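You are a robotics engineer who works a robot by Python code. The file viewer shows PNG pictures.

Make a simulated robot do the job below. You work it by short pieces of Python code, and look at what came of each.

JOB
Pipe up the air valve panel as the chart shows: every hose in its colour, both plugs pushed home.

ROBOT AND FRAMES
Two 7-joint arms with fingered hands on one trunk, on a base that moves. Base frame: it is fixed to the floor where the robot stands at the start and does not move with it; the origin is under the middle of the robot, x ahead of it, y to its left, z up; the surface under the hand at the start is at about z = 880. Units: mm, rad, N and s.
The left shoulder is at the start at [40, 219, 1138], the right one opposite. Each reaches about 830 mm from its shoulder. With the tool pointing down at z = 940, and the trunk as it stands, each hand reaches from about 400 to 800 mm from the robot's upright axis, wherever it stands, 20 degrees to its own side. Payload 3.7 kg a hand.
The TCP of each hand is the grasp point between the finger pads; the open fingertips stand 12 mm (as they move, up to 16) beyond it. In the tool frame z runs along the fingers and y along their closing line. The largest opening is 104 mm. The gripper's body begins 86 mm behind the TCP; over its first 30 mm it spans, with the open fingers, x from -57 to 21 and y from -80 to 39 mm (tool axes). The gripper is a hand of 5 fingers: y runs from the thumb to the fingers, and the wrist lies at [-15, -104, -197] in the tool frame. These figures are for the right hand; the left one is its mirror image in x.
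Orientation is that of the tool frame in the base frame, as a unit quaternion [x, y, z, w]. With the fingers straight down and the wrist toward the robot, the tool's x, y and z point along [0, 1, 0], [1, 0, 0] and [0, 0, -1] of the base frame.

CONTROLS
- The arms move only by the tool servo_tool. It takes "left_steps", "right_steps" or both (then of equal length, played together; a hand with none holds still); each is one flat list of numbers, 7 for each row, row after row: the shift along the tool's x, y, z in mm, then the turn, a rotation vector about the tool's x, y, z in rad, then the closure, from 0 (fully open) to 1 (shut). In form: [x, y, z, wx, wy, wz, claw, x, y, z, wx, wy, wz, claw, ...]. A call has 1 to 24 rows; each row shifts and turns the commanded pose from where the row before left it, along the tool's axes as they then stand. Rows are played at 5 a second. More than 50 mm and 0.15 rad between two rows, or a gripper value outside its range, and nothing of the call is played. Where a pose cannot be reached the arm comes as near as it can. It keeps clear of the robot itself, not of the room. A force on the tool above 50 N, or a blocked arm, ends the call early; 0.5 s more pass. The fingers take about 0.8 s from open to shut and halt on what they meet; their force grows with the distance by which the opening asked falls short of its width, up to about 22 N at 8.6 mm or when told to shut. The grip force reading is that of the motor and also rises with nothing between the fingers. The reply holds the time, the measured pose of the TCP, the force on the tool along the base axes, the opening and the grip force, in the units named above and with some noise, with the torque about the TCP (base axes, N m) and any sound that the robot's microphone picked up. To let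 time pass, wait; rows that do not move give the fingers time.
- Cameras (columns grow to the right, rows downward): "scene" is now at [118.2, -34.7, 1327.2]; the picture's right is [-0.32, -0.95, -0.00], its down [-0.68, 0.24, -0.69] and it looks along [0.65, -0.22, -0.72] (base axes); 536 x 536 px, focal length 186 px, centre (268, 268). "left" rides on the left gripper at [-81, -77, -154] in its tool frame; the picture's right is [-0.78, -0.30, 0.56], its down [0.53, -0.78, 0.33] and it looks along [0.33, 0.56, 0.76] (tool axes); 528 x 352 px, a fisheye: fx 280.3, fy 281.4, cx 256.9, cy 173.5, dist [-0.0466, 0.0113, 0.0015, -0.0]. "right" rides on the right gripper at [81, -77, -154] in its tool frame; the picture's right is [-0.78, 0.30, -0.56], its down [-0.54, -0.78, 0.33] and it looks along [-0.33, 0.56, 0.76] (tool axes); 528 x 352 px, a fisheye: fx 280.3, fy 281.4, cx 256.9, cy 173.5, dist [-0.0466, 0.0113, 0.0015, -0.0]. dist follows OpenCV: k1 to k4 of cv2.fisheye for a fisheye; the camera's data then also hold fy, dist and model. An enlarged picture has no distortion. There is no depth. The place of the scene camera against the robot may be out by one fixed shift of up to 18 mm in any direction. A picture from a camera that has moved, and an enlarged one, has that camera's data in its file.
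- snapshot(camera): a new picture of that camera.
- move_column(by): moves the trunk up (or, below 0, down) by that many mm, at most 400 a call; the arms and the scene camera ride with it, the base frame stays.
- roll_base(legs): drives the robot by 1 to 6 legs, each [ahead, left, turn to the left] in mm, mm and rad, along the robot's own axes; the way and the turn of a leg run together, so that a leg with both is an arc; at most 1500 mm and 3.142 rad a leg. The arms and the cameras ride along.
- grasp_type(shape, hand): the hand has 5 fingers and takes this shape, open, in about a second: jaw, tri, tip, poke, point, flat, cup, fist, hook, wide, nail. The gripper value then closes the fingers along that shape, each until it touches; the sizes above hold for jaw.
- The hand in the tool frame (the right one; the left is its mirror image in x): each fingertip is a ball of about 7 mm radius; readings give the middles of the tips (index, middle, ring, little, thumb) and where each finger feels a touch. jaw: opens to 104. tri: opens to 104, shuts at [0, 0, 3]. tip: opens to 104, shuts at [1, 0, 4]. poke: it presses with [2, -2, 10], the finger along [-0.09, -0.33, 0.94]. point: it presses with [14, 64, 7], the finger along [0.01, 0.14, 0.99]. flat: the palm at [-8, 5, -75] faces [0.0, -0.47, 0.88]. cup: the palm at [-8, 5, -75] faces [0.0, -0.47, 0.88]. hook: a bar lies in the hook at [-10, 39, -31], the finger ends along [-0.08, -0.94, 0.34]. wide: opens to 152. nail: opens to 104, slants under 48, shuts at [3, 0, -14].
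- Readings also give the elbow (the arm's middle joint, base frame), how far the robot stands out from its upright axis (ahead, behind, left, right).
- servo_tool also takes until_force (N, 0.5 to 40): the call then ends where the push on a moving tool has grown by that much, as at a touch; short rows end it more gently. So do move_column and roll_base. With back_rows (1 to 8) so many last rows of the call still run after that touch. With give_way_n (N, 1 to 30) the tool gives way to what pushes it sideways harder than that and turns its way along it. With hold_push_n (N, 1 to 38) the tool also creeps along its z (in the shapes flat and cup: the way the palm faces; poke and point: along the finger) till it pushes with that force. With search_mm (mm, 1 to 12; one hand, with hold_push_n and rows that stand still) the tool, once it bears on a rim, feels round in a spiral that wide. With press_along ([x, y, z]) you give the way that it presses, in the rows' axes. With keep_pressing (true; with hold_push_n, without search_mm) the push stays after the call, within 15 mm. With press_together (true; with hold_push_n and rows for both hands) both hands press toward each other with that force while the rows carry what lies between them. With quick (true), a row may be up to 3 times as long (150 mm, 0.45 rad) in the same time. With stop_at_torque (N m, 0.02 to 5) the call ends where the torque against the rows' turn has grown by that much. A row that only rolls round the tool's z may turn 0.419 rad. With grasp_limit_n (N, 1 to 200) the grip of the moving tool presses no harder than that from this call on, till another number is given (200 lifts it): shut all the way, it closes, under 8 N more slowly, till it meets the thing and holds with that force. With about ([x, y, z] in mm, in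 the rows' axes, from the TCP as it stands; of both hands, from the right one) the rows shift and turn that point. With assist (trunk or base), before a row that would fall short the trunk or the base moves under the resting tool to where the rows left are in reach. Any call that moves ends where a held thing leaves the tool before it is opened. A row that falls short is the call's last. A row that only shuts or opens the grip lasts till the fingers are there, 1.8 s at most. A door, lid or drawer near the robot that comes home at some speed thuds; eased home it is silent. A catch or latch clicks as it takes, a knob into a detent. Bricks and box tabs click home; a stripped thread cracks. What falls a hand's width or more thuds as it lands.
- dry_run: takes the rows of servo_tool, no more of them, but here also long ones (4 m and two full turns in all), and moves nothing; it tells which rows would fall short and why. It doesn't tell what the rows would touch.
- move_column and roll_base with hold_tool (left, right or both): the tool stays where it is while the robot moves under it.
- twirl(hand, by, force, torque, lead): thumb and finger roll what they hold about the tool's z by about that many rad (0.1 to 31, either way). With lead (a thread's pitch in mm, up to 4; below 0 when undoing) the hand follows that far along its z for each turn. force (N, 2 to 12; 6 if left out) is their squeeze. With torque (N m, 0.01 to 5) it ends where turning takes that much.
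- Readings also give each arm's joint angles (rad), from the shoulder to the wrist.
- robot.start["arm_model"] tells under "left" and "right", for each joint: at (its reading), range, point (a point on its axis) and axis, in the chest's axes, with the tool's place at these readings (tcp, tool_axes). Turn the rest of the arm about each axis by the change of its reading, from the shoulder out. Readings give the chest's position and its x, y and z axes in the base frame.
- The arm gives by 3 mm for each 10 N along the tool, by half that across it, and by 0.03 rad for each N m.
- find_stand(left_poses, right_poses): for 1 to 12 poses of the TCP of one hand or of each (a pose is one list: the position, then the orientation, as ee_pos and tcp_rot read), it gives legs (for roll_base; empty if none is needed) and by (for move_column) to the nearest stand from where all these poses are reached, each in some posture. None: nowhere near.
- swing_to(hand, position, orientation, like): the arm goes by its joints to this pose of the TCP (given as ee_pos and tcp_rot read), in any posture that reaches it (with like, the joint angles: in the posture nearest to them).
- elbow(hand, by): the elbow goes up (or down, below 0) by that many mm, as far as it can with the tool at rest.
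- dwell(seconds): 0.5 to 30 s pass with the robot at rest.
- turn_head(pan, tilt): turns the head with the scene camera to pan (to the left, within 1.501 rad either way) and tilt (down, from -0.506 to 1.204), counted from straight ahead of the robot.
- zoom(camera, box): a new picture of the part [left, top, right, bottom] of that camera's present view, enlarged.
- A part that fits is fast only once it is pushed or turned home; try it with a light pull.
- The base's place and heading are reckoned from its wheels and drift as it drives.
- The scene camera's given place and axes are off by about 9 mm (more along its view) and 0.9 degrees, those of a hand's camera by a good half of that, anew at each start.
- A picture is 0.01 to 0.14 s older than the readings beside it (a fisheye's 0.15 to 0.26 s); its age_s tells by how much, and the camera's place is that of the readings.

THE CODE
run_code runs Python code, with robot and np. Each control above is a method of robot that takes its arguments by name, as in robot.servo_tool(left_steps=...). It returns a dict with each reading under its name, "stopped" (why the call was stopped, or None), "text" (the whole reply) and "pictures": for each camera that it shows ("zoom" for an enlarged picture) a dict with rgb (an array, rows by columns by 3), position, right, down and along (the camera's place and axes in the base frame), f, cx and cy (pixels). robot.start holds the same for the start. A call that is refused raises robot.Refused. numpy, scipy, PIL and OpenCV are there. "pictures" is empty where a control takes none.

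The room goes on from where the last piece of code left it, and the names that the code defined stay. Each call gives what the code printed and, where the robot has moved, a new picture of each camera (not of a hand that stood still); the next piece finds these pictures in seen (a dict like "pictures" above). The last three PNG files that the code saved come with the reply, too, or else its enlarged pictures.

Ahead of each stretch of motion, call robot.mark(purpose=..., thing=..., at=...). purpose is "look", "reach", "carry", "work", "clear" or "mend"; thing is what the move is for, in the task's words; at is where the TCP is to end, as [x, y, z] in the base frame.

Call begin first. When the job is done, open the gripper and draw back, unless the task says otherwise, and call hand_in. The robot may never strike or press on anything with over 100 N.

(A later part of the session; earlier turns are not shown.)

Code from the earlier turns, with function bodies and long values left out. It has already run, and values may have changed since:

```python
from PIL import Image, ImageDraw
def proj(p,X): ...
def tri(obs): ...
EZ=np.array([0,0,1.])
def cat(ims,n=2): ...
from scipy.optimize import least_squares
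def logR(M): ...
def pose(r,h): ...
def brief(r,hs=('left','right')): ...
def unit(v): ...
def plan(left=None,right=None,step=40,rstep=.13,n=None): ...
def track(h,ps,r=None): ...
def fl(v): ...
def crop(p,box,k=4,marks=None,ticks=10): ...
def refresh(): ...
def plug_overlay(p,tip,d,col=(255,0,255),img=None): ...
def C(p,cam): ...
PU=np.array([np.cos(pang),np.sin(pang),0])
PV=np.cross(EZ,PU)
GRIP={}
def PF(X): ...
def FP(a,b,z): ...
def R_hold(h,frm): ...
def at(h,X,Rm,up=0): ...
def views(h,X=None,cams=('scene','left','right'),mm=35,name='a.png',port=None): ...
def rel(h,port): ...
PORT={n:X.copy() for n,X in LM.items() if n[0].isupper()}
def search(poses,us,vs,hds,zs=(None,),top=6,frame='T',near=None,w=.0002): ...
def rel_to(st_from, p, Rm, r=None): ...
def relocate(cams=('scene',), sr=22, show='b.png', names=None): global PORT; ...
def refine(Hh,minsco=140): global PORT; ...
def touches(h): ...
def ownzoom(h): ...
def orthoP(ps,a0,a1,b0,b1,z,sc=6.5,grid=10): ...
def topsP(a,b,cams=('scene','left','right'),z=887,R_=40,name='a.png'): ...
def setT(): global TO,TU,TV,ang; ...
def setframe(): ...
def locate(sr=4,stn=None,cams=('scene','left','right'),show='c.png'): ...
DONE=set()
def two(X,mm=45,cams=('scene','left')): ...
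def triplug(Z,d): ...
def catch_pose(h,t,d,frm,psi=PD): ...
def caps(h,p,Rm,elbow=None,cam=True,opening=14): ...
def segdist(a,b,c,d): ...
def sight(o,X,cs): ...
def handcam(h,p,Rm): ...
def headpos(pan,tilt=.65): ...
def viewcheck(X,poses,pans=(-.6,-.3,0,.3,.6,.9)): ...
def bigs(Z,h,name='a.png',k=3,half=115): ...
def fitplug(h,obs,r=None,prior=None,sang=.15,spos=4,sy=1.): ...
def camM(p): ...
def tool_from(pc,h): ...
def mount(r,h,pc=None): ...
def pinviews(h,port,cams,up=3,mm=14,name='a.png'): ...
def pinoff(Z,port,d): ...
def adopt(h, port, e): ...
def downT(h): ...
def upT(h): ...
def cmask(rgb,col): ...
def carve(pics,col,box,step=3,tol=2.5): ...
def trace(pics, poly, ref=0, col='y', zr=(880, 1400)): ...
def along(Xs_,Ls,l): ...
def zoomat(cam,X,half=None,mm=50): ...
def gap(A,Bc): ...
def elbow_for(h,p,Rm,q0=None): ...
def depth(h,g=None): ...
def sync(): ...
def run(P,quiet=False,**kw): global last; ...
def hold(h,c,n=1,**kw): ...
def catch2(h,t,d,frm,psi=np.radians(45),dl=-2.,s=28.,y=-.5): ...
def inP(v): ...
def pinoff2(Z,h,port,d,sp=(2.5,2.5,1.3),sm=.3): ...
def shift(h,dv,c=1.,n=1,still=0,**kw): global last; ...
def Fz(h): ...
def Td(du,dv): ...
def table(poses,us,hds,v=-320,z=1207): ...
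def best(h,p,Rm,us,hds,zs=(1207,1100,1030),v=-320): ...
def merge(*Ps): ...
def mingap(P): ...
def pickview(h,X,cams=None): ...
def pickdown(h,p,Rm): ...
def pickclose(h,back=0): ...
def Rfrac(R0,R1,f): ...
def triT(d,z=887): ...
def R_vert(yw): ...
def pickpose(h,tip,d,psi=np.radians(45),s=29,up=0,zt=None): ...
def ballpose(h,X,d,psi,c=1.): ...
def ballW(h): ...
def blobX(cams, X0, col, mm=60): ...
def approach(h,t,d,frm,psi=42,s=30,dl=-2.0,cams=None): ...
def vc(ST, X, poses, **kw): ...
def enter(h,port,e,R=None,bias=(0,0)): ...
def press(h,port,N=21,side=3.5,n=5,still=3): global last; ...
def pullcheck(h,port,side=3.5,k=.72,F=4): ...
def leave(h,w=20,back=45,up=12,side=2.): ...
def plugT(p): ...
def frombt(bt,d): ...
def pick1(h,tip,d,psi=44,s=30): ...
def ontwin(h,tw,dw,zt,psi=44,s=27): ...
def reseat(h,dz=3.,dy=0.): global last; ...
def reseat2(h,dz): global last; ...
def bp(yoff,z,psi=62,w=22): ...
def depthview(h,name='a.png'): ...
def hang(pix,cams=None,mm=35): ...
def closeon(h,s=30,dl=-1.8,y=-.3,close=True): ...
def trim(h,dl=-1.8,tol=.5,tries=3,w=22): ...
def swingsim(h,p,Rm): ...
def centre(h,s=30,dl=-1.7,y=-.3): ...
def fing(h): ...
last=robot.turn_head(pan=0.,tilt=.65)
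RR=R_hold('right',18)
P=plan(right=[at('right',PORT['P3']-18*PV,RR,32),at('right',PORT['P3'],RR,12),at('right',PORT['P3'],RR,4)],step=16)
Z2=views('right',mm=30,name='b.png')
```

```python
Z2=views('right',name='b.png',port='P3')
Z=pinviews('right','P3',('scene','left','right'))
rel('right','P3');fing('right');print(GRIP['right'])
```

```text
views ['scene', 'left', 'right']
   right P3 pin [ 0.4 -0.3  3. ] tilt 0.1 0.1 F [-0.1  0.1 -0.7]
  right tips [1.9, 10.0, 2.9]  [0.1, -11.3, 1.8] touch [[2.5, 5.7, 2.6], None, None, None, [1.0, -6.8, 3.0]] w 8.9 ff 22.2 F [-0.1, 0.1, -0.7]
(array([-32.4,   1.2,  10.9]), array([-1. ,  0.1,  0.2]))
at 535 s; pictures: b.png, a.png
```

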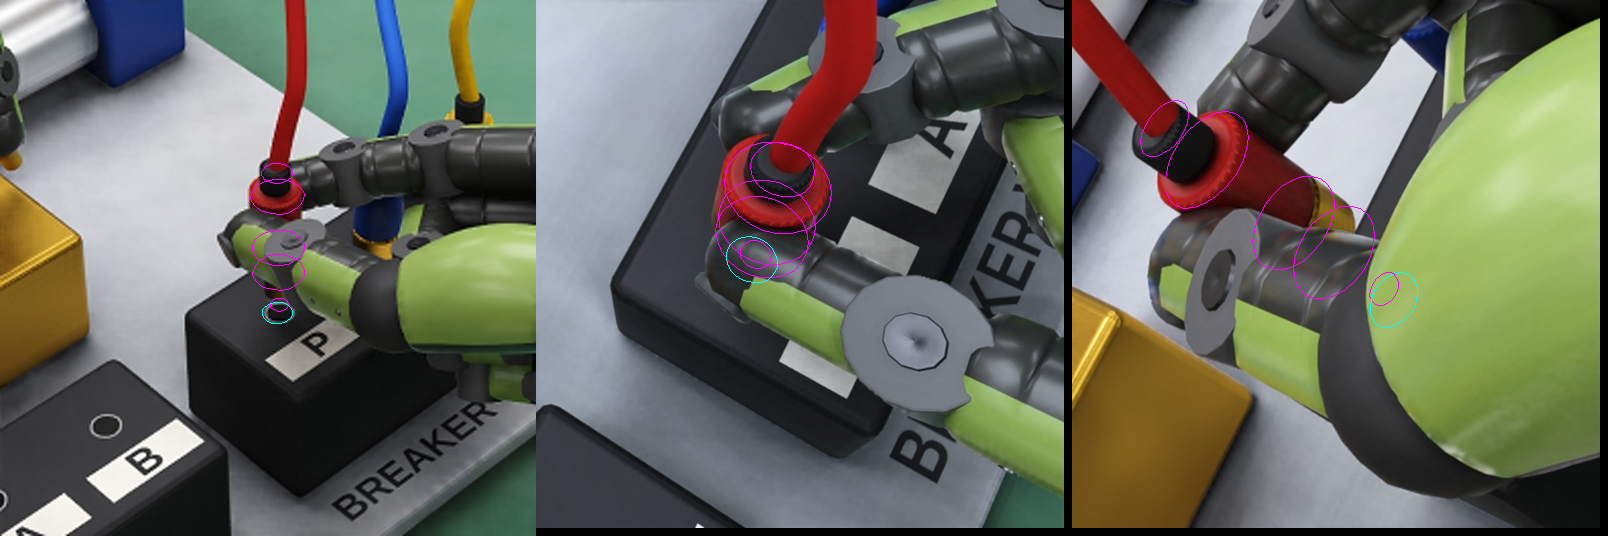

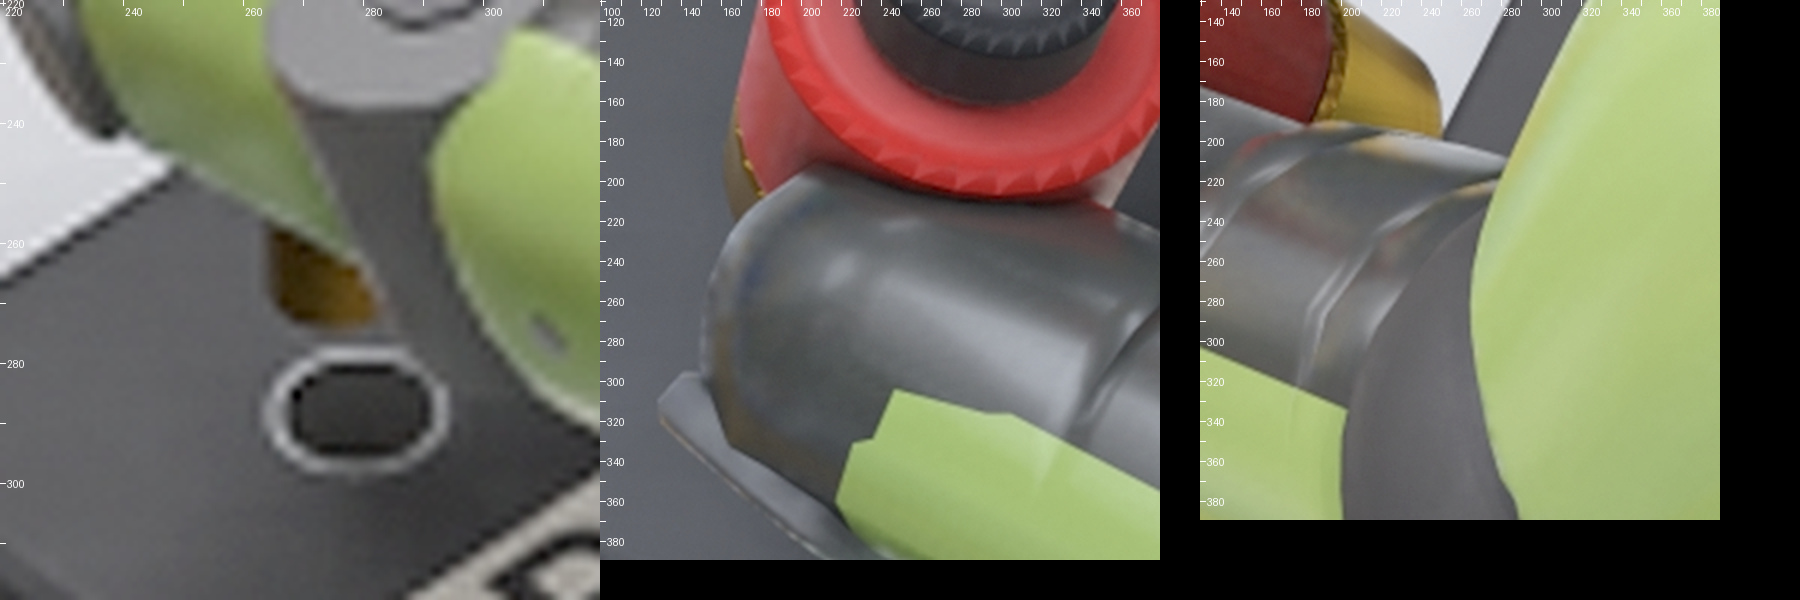

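```python
ims=[crop(Z2['scene'],(220,140,340,260),5),crop(Z2['left'],(170,110,310,250),4),crop(Z2['right'],(40,80,320,260),3)]
cat(ims,3).save('a.png')
```

```text
at 535 s; pictures: none, as the robot has not moved
```

View a.png

```text
The path a.png is not an absolute path, it should start with `/`. Maybe you meant /a.png?
```

```python
import os;print(os.getcwd())
cat(ims,3).save('c.png')
```

```text
/workdir/runs/start0
at 535 s; pictures: none, as the robot has not moved
```

View /workdir/runs/start0/c.png

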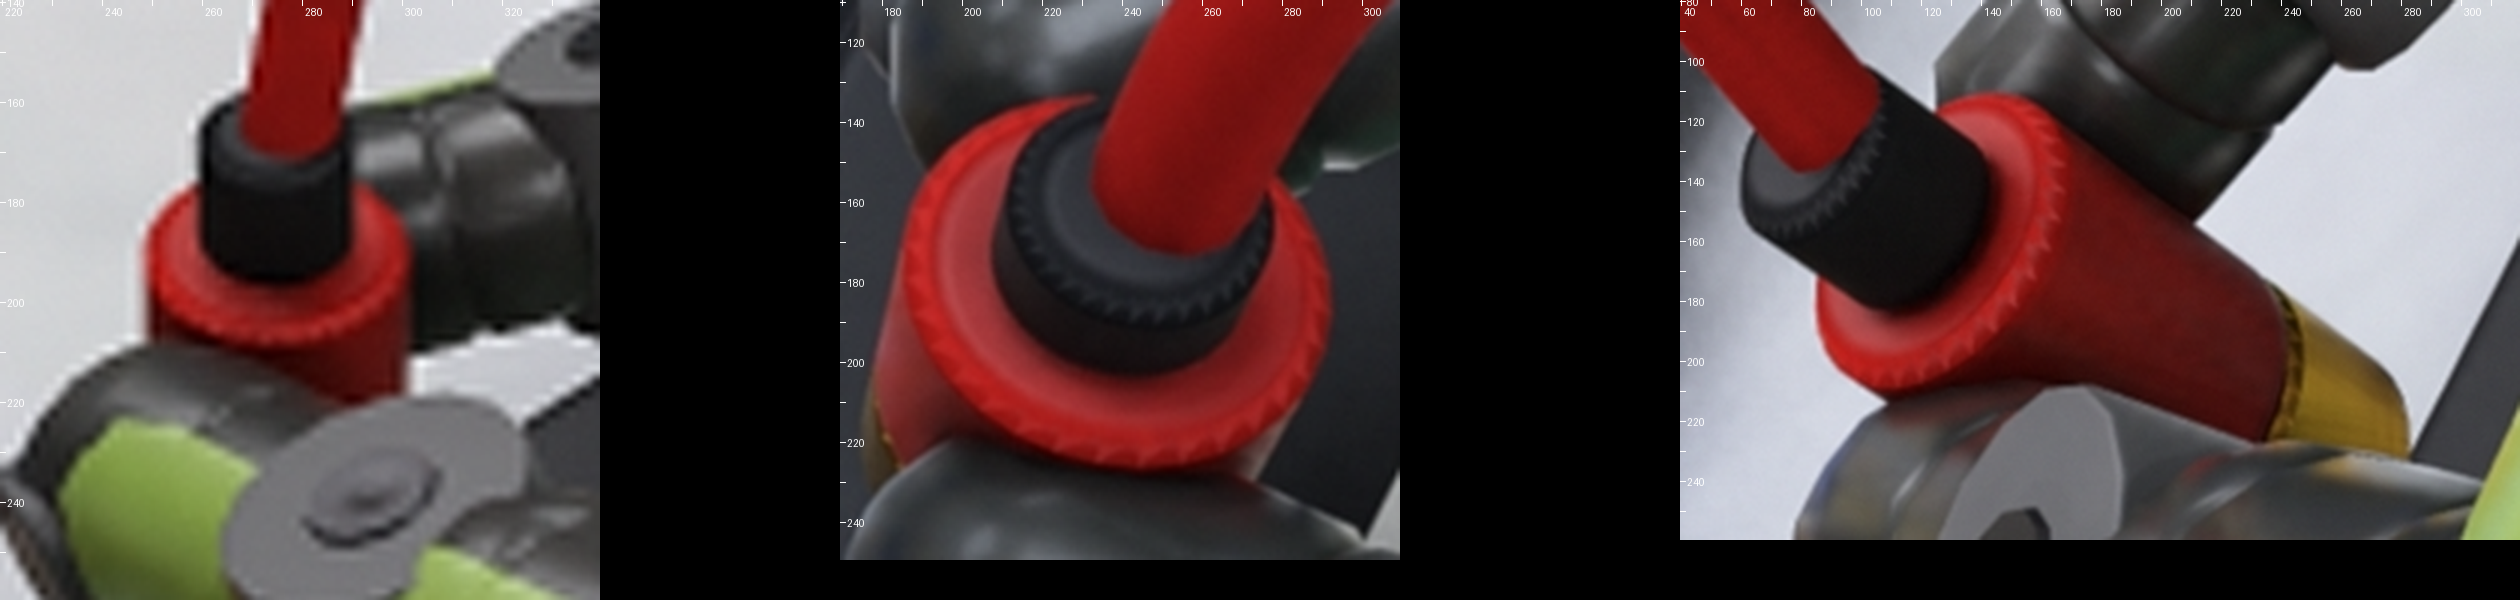

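```python
G0=GRIP['right']
fitplug('right',[(Z2['scene'],'scene',47,(274.5,167)),(Z2['scene'],'scene',39,(275,191.5)),(Z2['left'],'left',47,(243,161)),(Z2['left'],'left',39,(237,180)),(Z2['right'],'right',47,(84,128)),(Z2['right'],'right',39,(124,160)),(Z['scene'],'scene',0,(273.5,267))])
rel('right','P3');depth('right')
e=pinoff2(Z,'right','P3',{'scene':((273.5,267),(279,288))})
print(proj(C(Z['scene'],'scene'),PORT['P3']))
Z3=views('right',name='b.png',port='P3')
```

```text
right tip [-30.    3.4  13.4] centre [-1.4 -0.1  4.9] y0 -0.6 psi 73.3 side 6.8 res/sigma [ 0.4  0.5  0.  -0.6  0.1  1.  -0.5 -0.  -0.3 -0.5 -0.2 -1.   0.   0.2]
   right P3 pin [1.6 3.3 4.7] tilt 1.8 3.9 F [-0.1  0.1 -0.7]
   right depth offset 0.4 (+ is outward), grip 32.2 from tip, y -0.4
pin offset [0.9 3.1 4.5] model [1.6 3.3 4.7] res/sig [-0.3 -0.1 -0.1  0.  -0. ] sd [0.9 0.9 1.1]
[277.4 288.6]
views ['scene', 'left', 'right']
at 535 s; pictures: b.png
```

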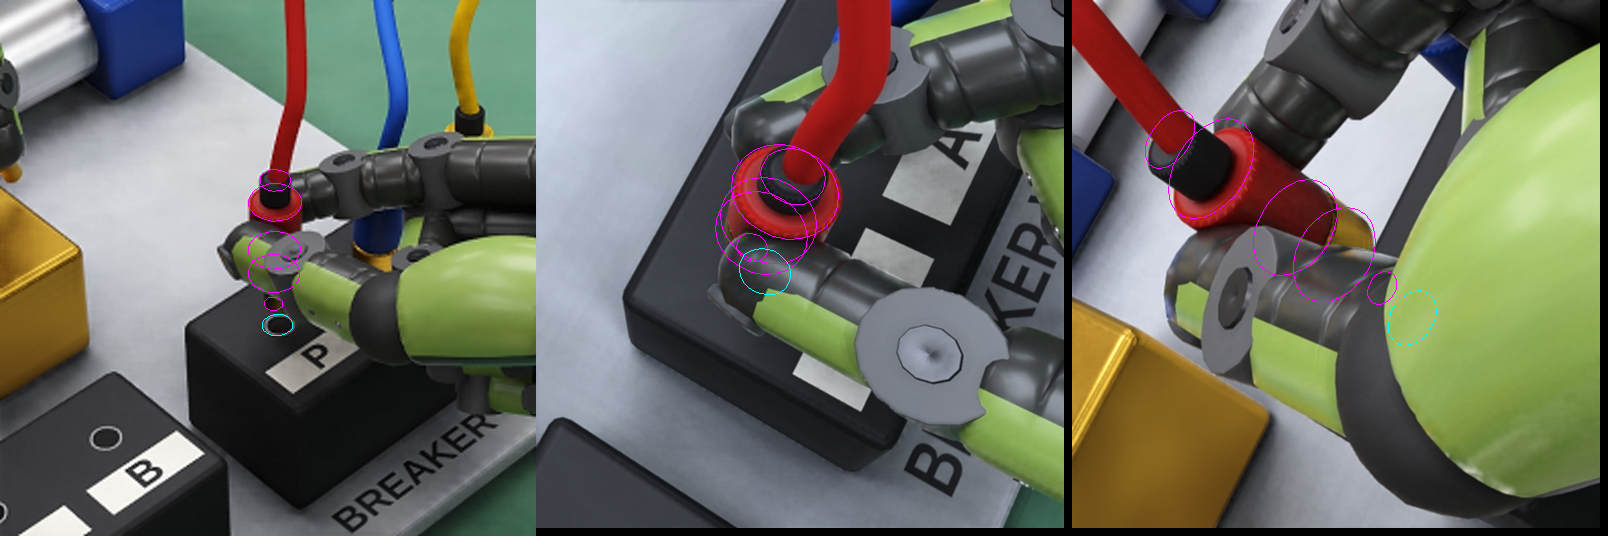

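```python
Rm=R_hold('right',18)
print('rot',np.degrees(np.linalg.norm(logR(pose(last,'right')[1].T@Rm))))
enter('right','P3',e,R=Rm)
Z=pinviews('right','P3',('scene',),up=-2)
Z3=views('right',name='b.png',port='P3')
```

```text
rot 4.303869748176458
   right P3 pin [-1.5  0.   1.9] tilt 0.2 -0.1 F [ 0.2 -0.7 -0.4]
  >> ["stopped in row 4 (right hand): the force on the tool changed by as much as was asked; the commanded pose now lies on the row's line, as far along as the tool got"]
   right P3 pin [ 2.1  1.4 -6.3] tilt -0.0 0.2 F [1.2 1.2 1.3]
  right tips [1.9, 10.0, 2.9]  [2.1, -11.9, 2.4] touch [[1.7, 6.3, 3.2], None, None, None, [2.1, -6.7, 3.3]] w 8.9 ff 22.0 F [1.3, 1.1, 1.3]
views ['scene', 'left', 'right']
at 538 s; pictures: scene, right, a.png, b.png
```

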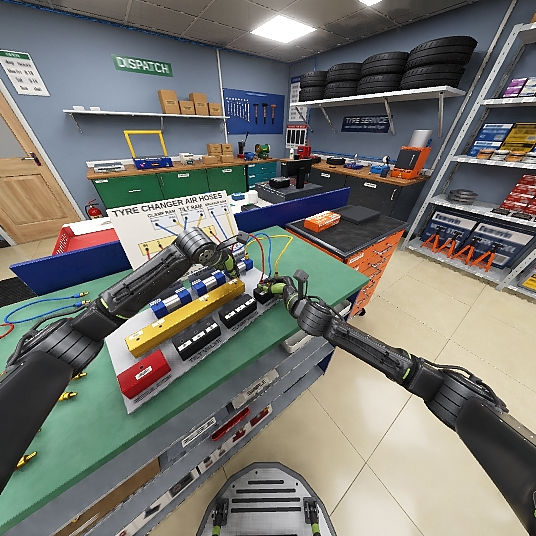

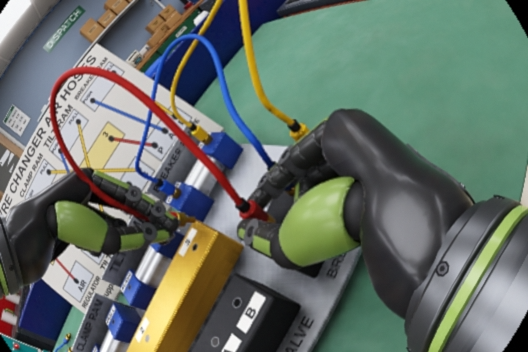

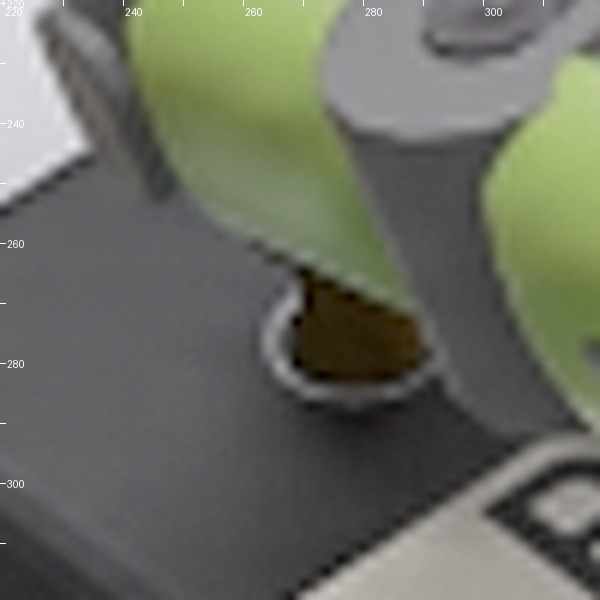

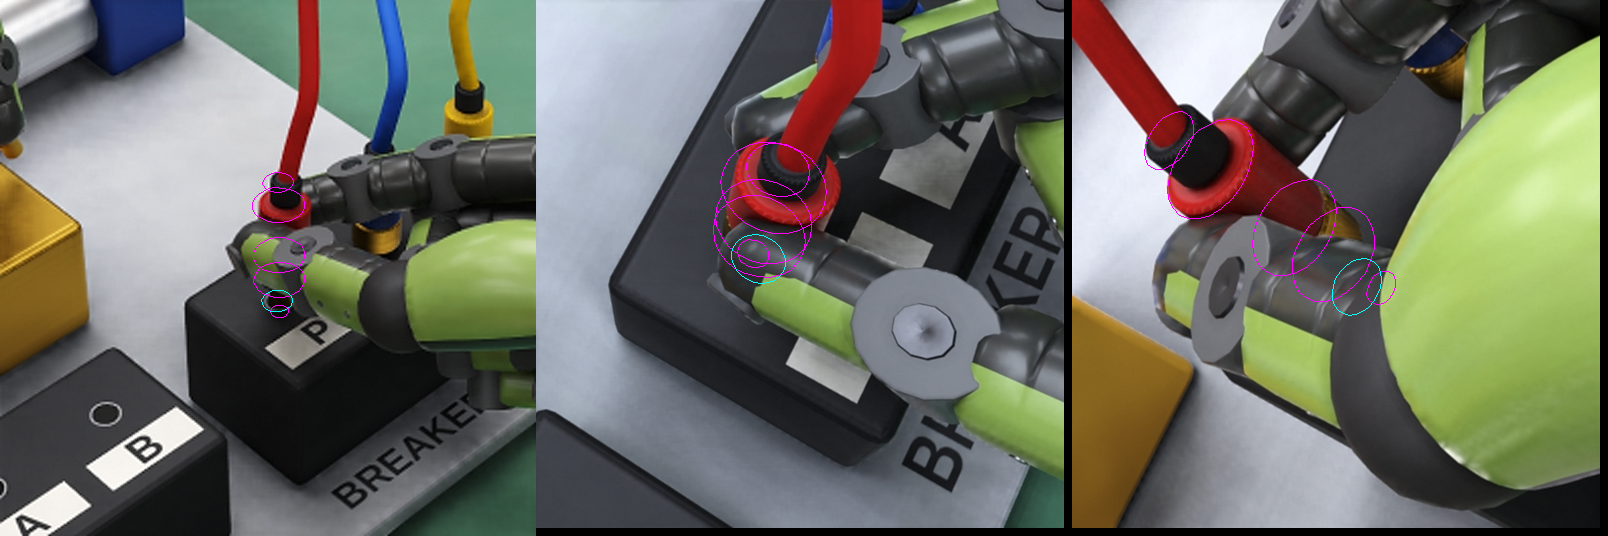

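```python
p,Rm=pose(last,'right')
for f in last['right_fingertips']: print(PF(p+Rm@np.array(f)))
print(PF(p+Rm@np.array([-57,0,-86])),PF(p+Rm@np.array([-58,10,-50])))
z=zoomat('scene',PORT['P3']-20*PV,mm=110);Image.fromarray(z['rgb']).resize((1000,1000)).save('c.png')
```

```text
[374.5   4.  956.9]
[382.6 -58.1 966.2]
[382.7 -69.7 952.4]
[384.  -79.5 942.1]
[354.1  -3.1 959.8]
[393.4 -97.1 927.1] [390.9 -61.9 914.8]
at 538 s; pictures: c.png
```

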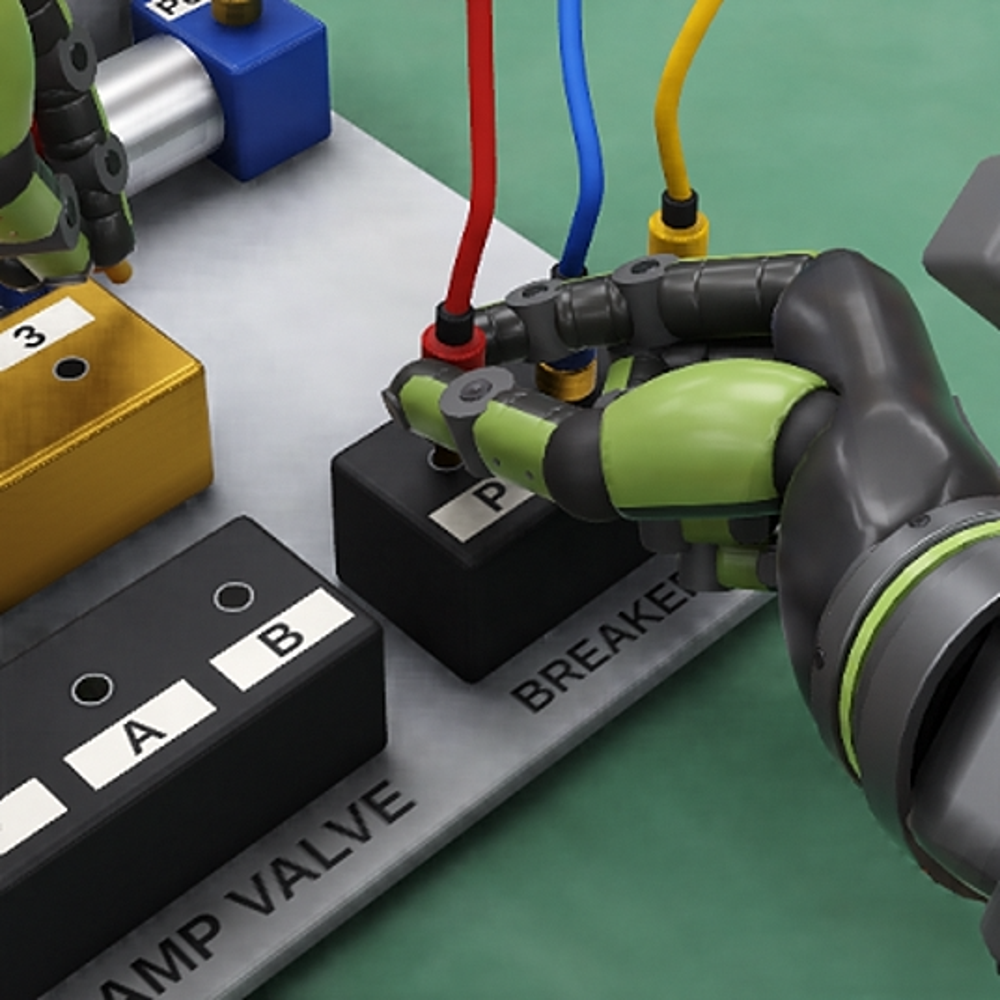

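```python
robot.mark(purpose='work',thing='red plug home in P3',at=fl(pose(last,'right')[0]-8*EZ))
shift('right',-1.8*PU-1.2*PV,n=1,still=0);rel('right','P3')
ok=press('right','P3');print(ok)
Z3=views('right',name='b.png',port='P3')
```

```text
right P3 pin [ 0.3 -0.2 -7.7] tilt 0.1 0.3 F [2.4 1.  1.5]
  >> ['heard: snap']
   right P3 pin [ -2.3  -0.4 -18.5] tilt 0.4 1.3 F [ 6.4  4.6 16.8]
  right tips [3.6, 11.5, 4.1]  [4.6, -11.1, 2.0] touch [[3.6, 8.0, 4.4], None, None, None, [4.1, -5.8, 3.0]] w 9.0 ff 22.6 F [6.7, 4.2, 16.8]
True
views ['scene', 'left', 'right']
at 540 s; pictures: scene, right, b.png
```

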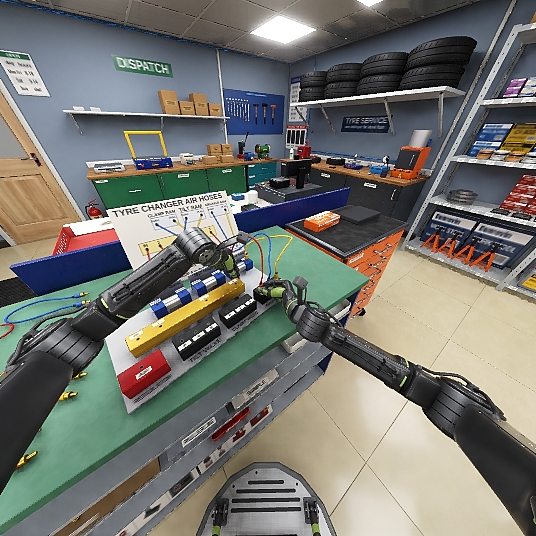

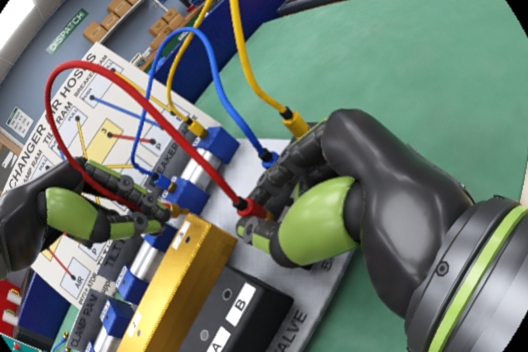

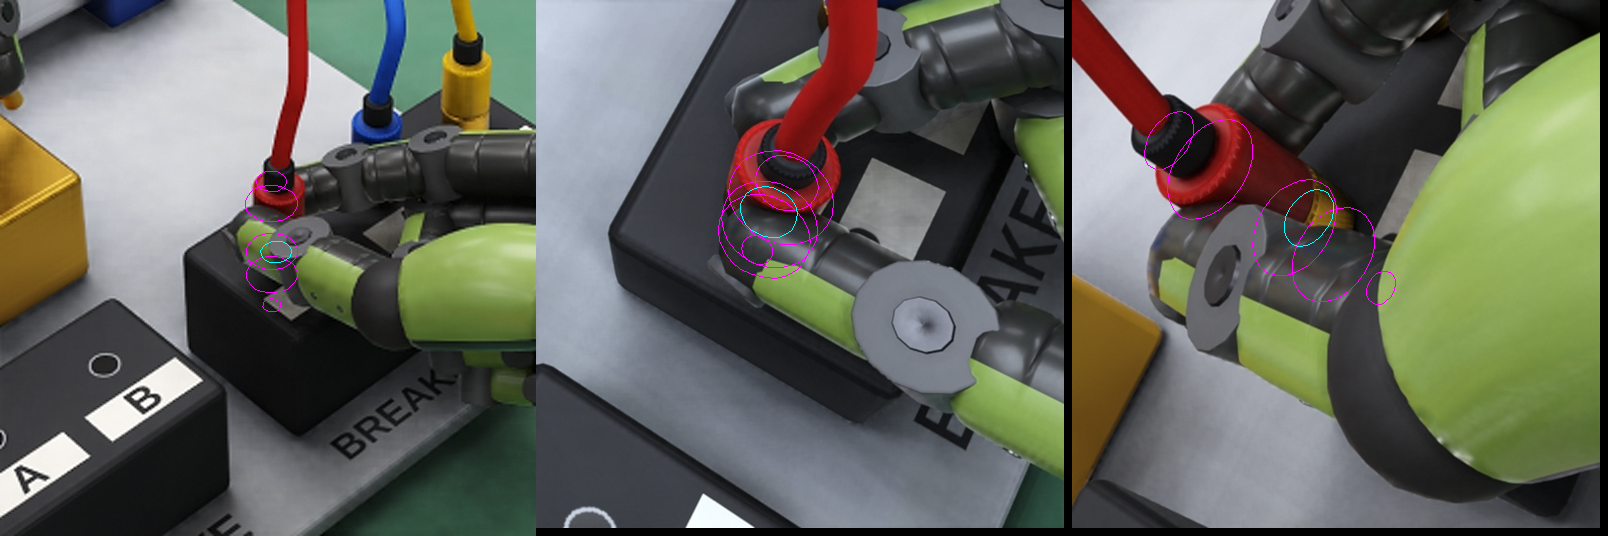

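```python
pullcheck('right','P3',k=.8)
refresh()
pl=pose(last,'left')[0];print(PF(pl));fing('left');print(last['left_fingertips'])
ims=[]
for c in('scene','right','left'):
    z=zoomat(c,pl,mm=60);ims.append(Image.fromarray(z['rgb']))
cat(ims,3).save('a.png')
ims=[]
for c in('scene','right','left'):
    z=zoomat(c,FP(340,40,1030),mm=150);ims.append(Image.fromarray(z['rgb']))
cat(ims,3).save('b.png')
```

```text
pull F 1.6 rise 1.2
  pull F -7.4 rise 4.2
   right P3 pin [ -0.4  -0.1 -14.4] tilt -0.2 -0.3 F [-2.8  1.  -9.2]
  right tips [1.9, 10.5, 4.6]  [-1.0, -10.7, 2.0] touch [[1.3, 6.9, 4.4], None, None, None, [0.2, -5.0, 1.2]] w 8.6 ff 21.8 F [-2.7, 1.2, -9.2]
[317.4  81.  967.5]
  left tips [-8.9, 3.4, 2.5] [9.1, 2.6, 2.7] [-2.4, 0.2, -0.7] touch [[-8.3, 5.5, -0.9], [4.2, 10.2, -1.5], None, None, None] w 0.1 ff 15.3 F [0.1, 0.3, 0.0]
[[-8.9, 3.4, 2.5], [9.1, 2.6, 2.7], [24.8, -4.6, -65.9], [37.6, -4.9, -71.4], [-2.4, 0.2, -0.7]]
at 542 s; pictures: scene, right, a.png, b.png
```

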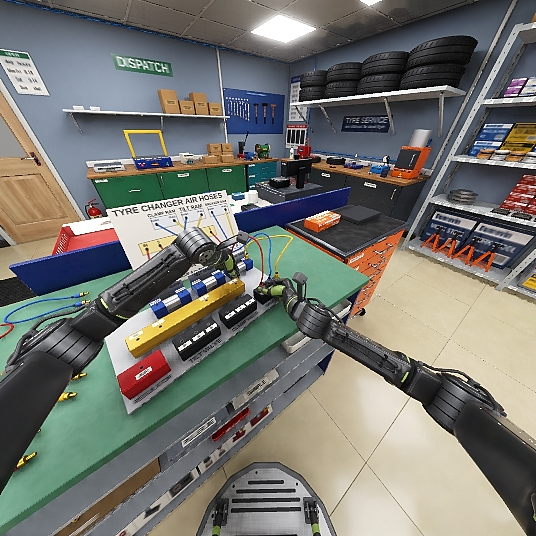

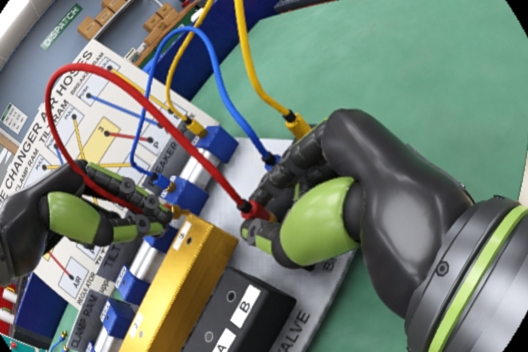

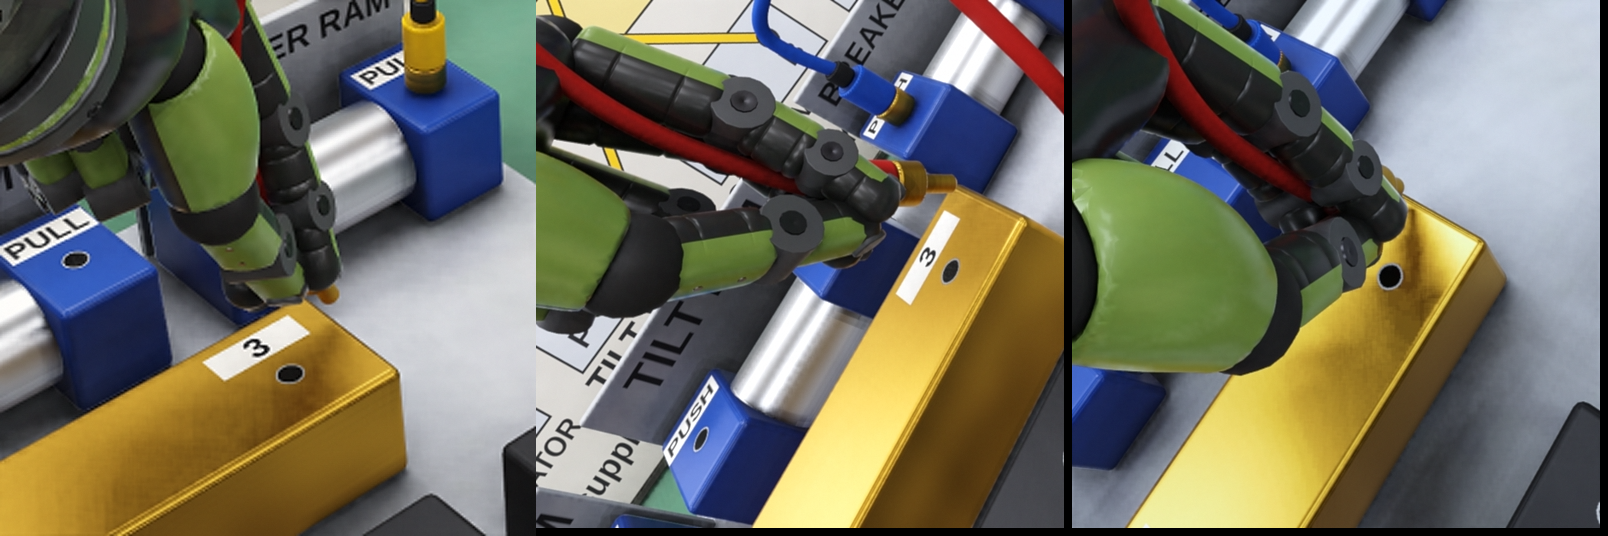

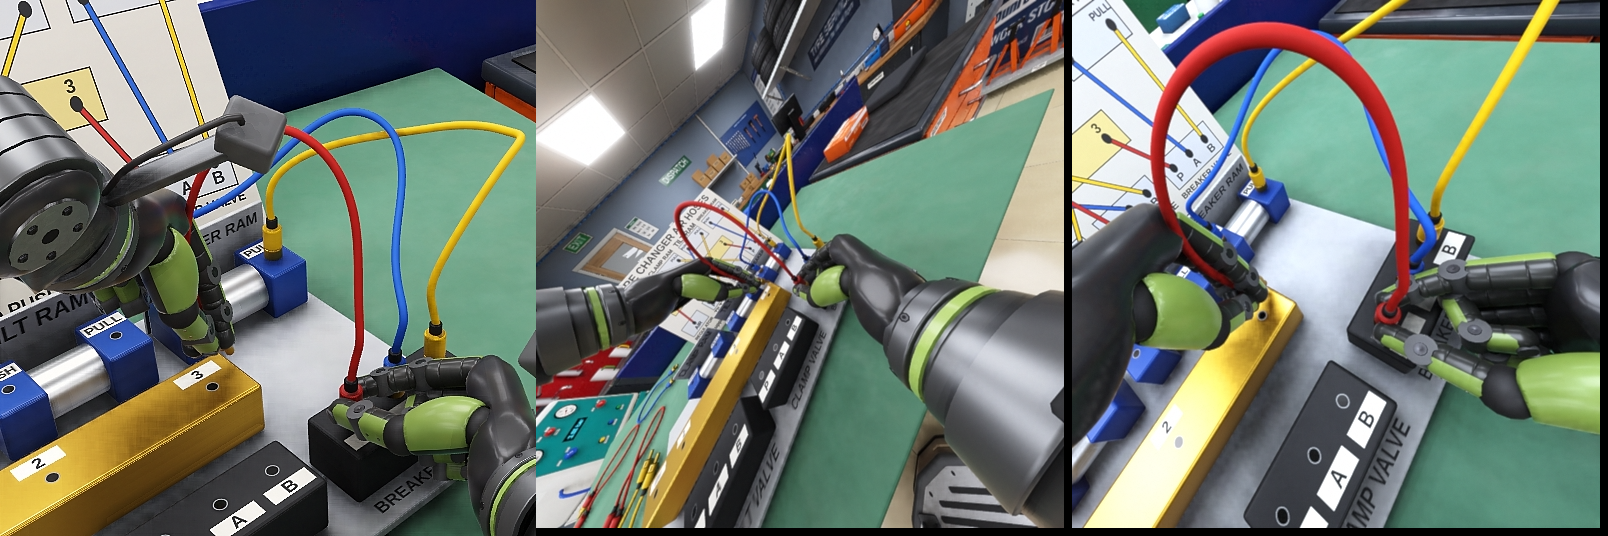

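```python
DONE.add('P3')
robot.mark(purpose='clear',thing='red plug in P3',at=fl(pose(last,'right')[0]))
shift('right',-5*EZ,n=1,still=0);fing('right')
refresh();pl=pose(last,'left')[0]
Z={c:zoomat(c,pl+8*EZ,mm=35) for c in('scene','right','left')}
ims=[]
for c in Z:
    zz=dict(Z[c]);zz['rgb']=(255*(zz['rgb']/255.)**.7).astype(np.uint8)
    ims.append(crop(zz,(60,60,520,500),2,ticks=20))
cat(ims,3).save('a.png')
```

```text
right tips [1.9, 10.5, 4.6]  [1.1, -11.5, 1.9] touch [[1.7, 6.6, 4.1], None, None, None, [0.8, -5.9, 3.1]] w 8.6 ff 22.0 F [-0.3, 1.7, -3.5]
at 543 s; pictures: scene
```

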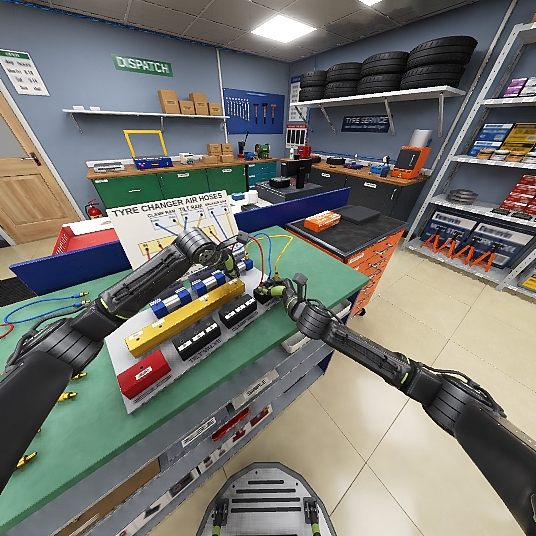

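View /workdir/runs/start0/a.png

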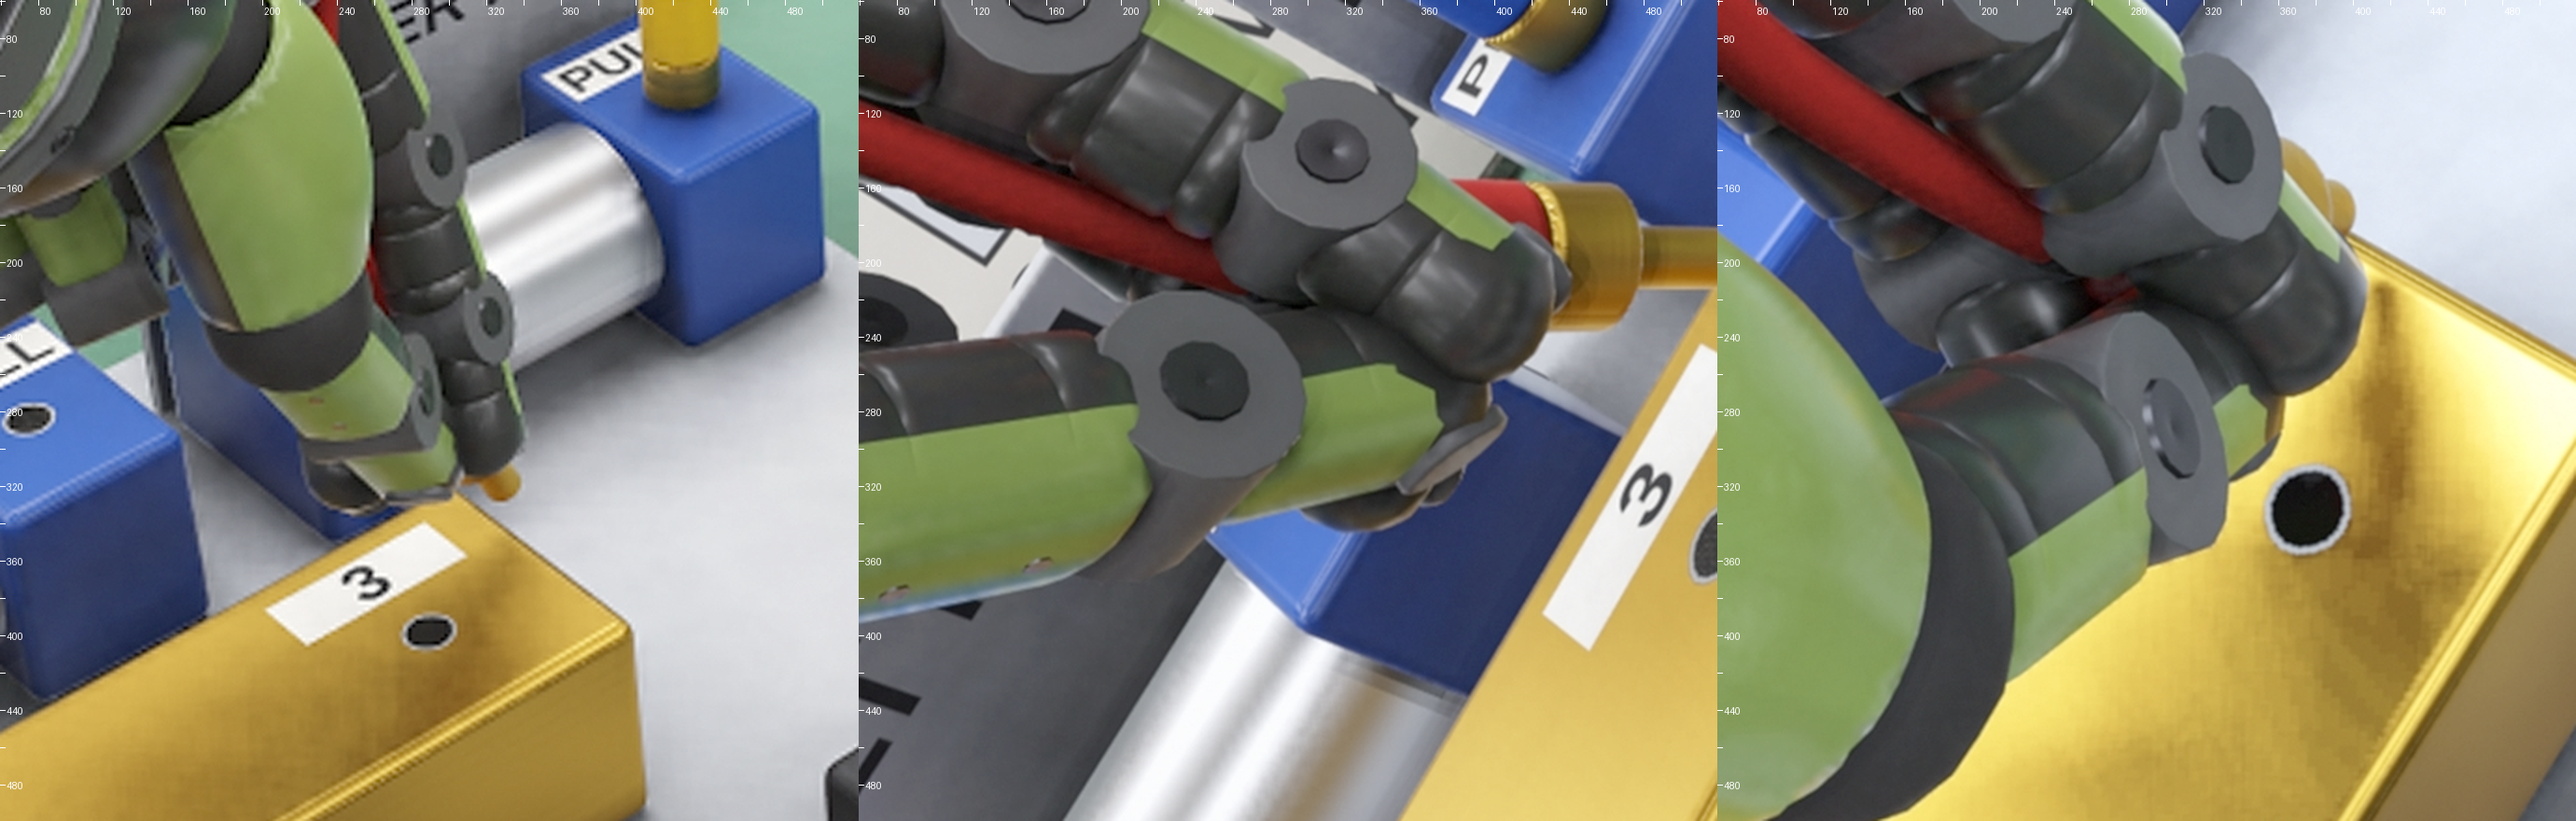

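```python
X0,_=tri([(C(Z['scene'],'scene'),328,319),(C(Z['right'],'right'),524,198)]);print(PF(X0),_)
Zr=zoomat('right',X0+8*EZ,mm=28);Zl=zoomat('left',X0+8*EZ,mm=28);Zs=zoomat('scene',X0+8*EZ,mm=25)
g=lambda z:dict(z,rgb=(255*(z['rgb']/255.)**.7).astype(np.uint8))
cat([crop(g(z),(0,0,520,520),1,ticks=20) for z in (Zs,Zr,Zl)],3).save('a.png')
```

```text
[341.8  93.  938.7] [1.0, 1.0]
at 543 s; pictures: a.png
```

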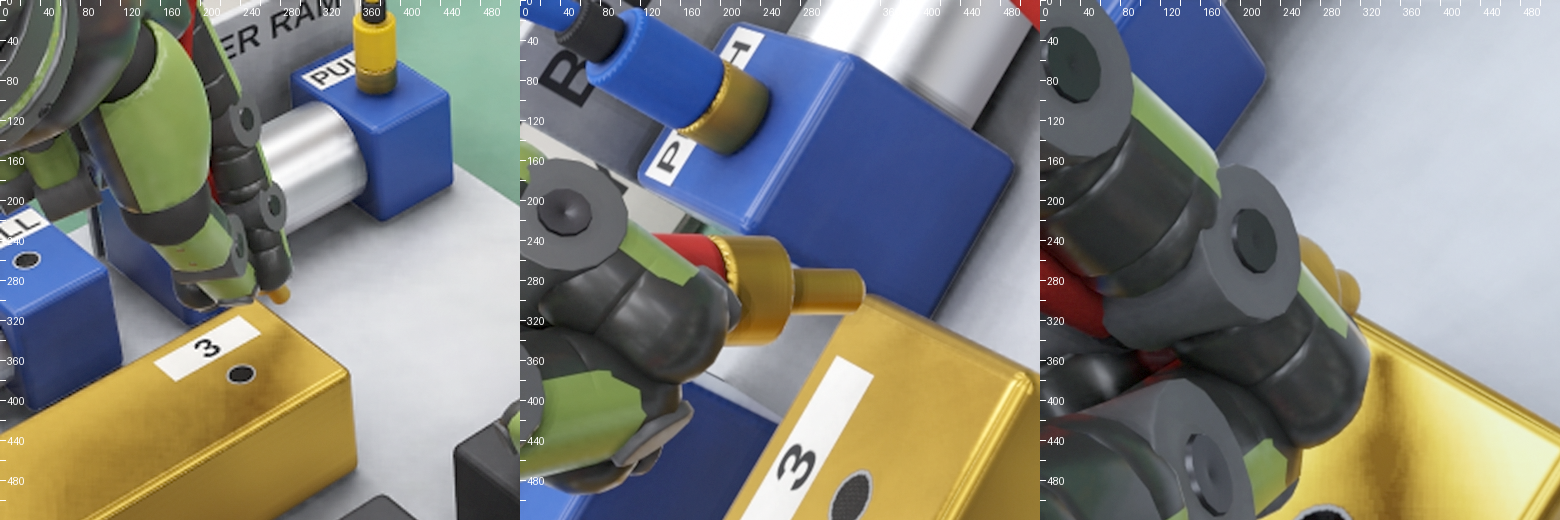

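```python
def fitfree(obs,t0,d0,show=True):
    a=unit(np.cross(d0,[.3,.2,1.]));b=np.cross(d0,a)
    mk=lambda x:(t0+x[:3],unit(d0+x[3]*a+x[4]*b))
    def res(x):
        t,d=mk(x);o=[]
        for z,c,s_,uv,sg in obs:
            X=t-s_*d;pc=C(z,c);o+=list((proj(pc,X)-uv)*((X-pc['position'])@pc['along'])/pc['f']/sg)
        return np.r_[o,x[3:]/1.]
    so=least_squares(res,np.zeros(5));t,d=mk(so.x)
    if show: print('tip',PF(t),'dir',np.round([d@PU,d@PV,d[2]],2),'res',np.round(so.fun[:-2],1))
    return t,d
t,d=fitfree([(Zs,'scene',0,(282,296),.7),(Zr,'right',0,(343,291),.5),(Zl,'left',0,(300,292),.7),(Zr,'right',12,(268,291),.5),(Zr,'right',21,(205,291),.5),(Zl,'left',12,(252,283),1.5),(Z['right'],'right',47,(250,198),3)],X0,unit(-EZ+.6*PU))
p,Rm=pose(last,'left');print('tool tip',Rm.T@(t-p),'dir',Rm.T@d,'boot',Rm.T@(t-47*d-p))
cat([plug_overlay(C(z,c),t,d) for z,c in((Zs,'scene'),(Zr,'right'),(Zl,'left'))],3).save('a.png')
print('tool axes in panel',[np.round([v@PU,v@PV,v[2]],2) for v in Rm.T])
```

```text
tip [342.4  92.8 937.1] dir [ 0.4  0.1 -0.9] res [-0.1  2.3 -0.1 -1.3 -0.3 -0.  -0.7 -0.5 -0.4  0.   0.2  1.2  1.8  0.3]
tool tip [-4.6 23.7 33.7] dir [-0.   0.3  0.9] boot [ -4.2   7.4 -10.4]
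tool axes in panel [array([-0.8,  0.6, -0.3]), array([0.6, 0.8, 0. ]), array([ 0.2, -0.1, -1. ])]
at 543 s; pictures: a.png
```

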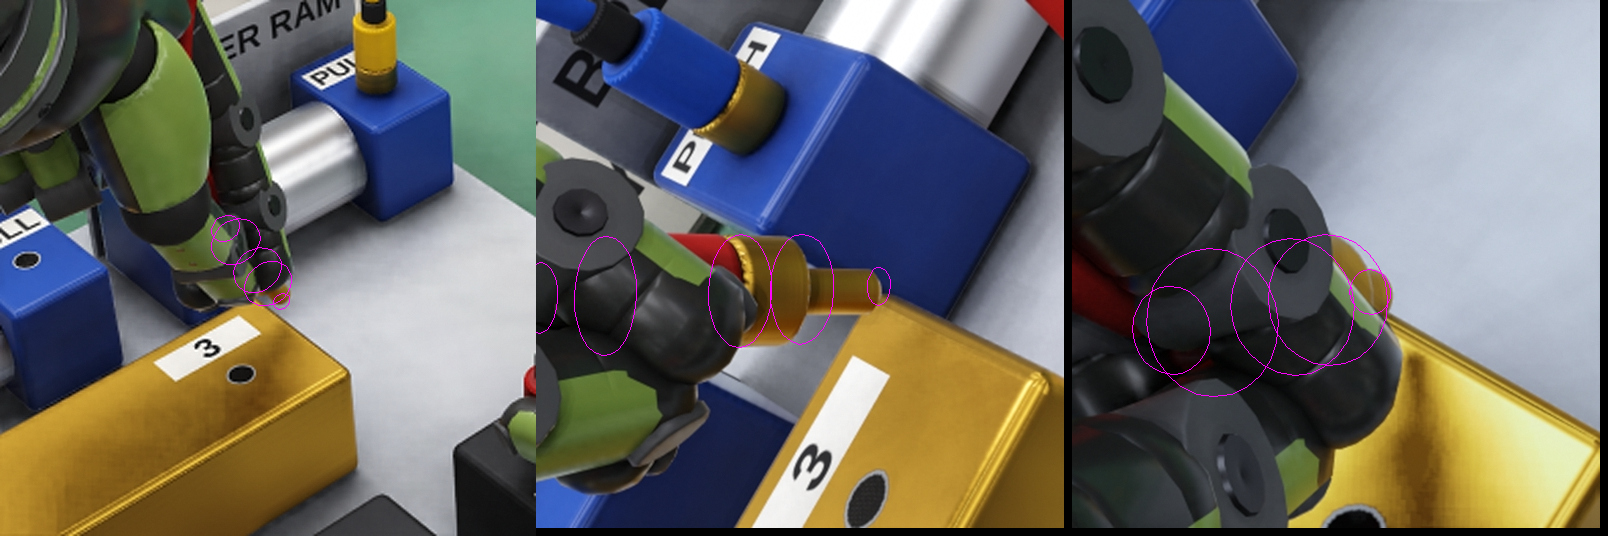

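```python
p,Rm=pose(last,'left');GRIP['left']=(Rm.T@(t-p),Rm.T@d)
def Rvert(h,R0=None,yaw=0.):
    R0=pose(last,h)[1] if R0 is None else R0;dw=R0@GRIP[h][1];ax=np.cross(dw,-EZ);an=np.arctan2(np.linalg.norm(ax),dw@-EZ)
    from scipy.spatial.transform import Rotation as Ro
    return Ro.from_rotvec(np.radians(yaw)*EZ).as_matrix()@Ro.from_rotvec(unit(ax)*an).as_matrix()@R0
for yaw in (0,-20,20):
    R1=Rvert('left',yaw=yaw)
    P=plan(left=[at('left',PORT['M3'],R1,8),at('left',PORT['M3'],R1,-25)],step=15,rstep=.08);print(yaw);track('left',P['left'])
    pp=P['left'][-1][0];print(PF(pp+R1@np.array([15,-104,-197])),PF(pp+R1@np.array([20,39,-86])),PF(pp+R1@np.array([-81,-77,-154])))
```

```text
0
  track left end [ 1.46  0.35 -1.37  1.16  1.16 -1.52  0.98] min margin 0.39 maxerr 0.0
[ 282.3   58.  1166.3] [ 328.7  141.9 1012.7] [ 368.6   15.3 1115.9]
-20
  track left end [ 1.46  0.37 -1.36  1.14  1.23 -1.44  0.6 ] min margin 0.49 maxerr 0.0
[ 276.3   71.9 1166.3] [ 348.5  134.9 1012.7] [ 342.7    2.3 1115.9]
20
  track left end [ 1.49  0.32 -1.43  1.15  1.17 -1.59  1.35] min margin 0.33 maxerr 0.0
[ 292.8   47.  1166.3] [ 307.6  141.7 1012.7] [ 388.4   36.4 1115.9]
at 543 s; pictures: none, as the robot has not moved
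```

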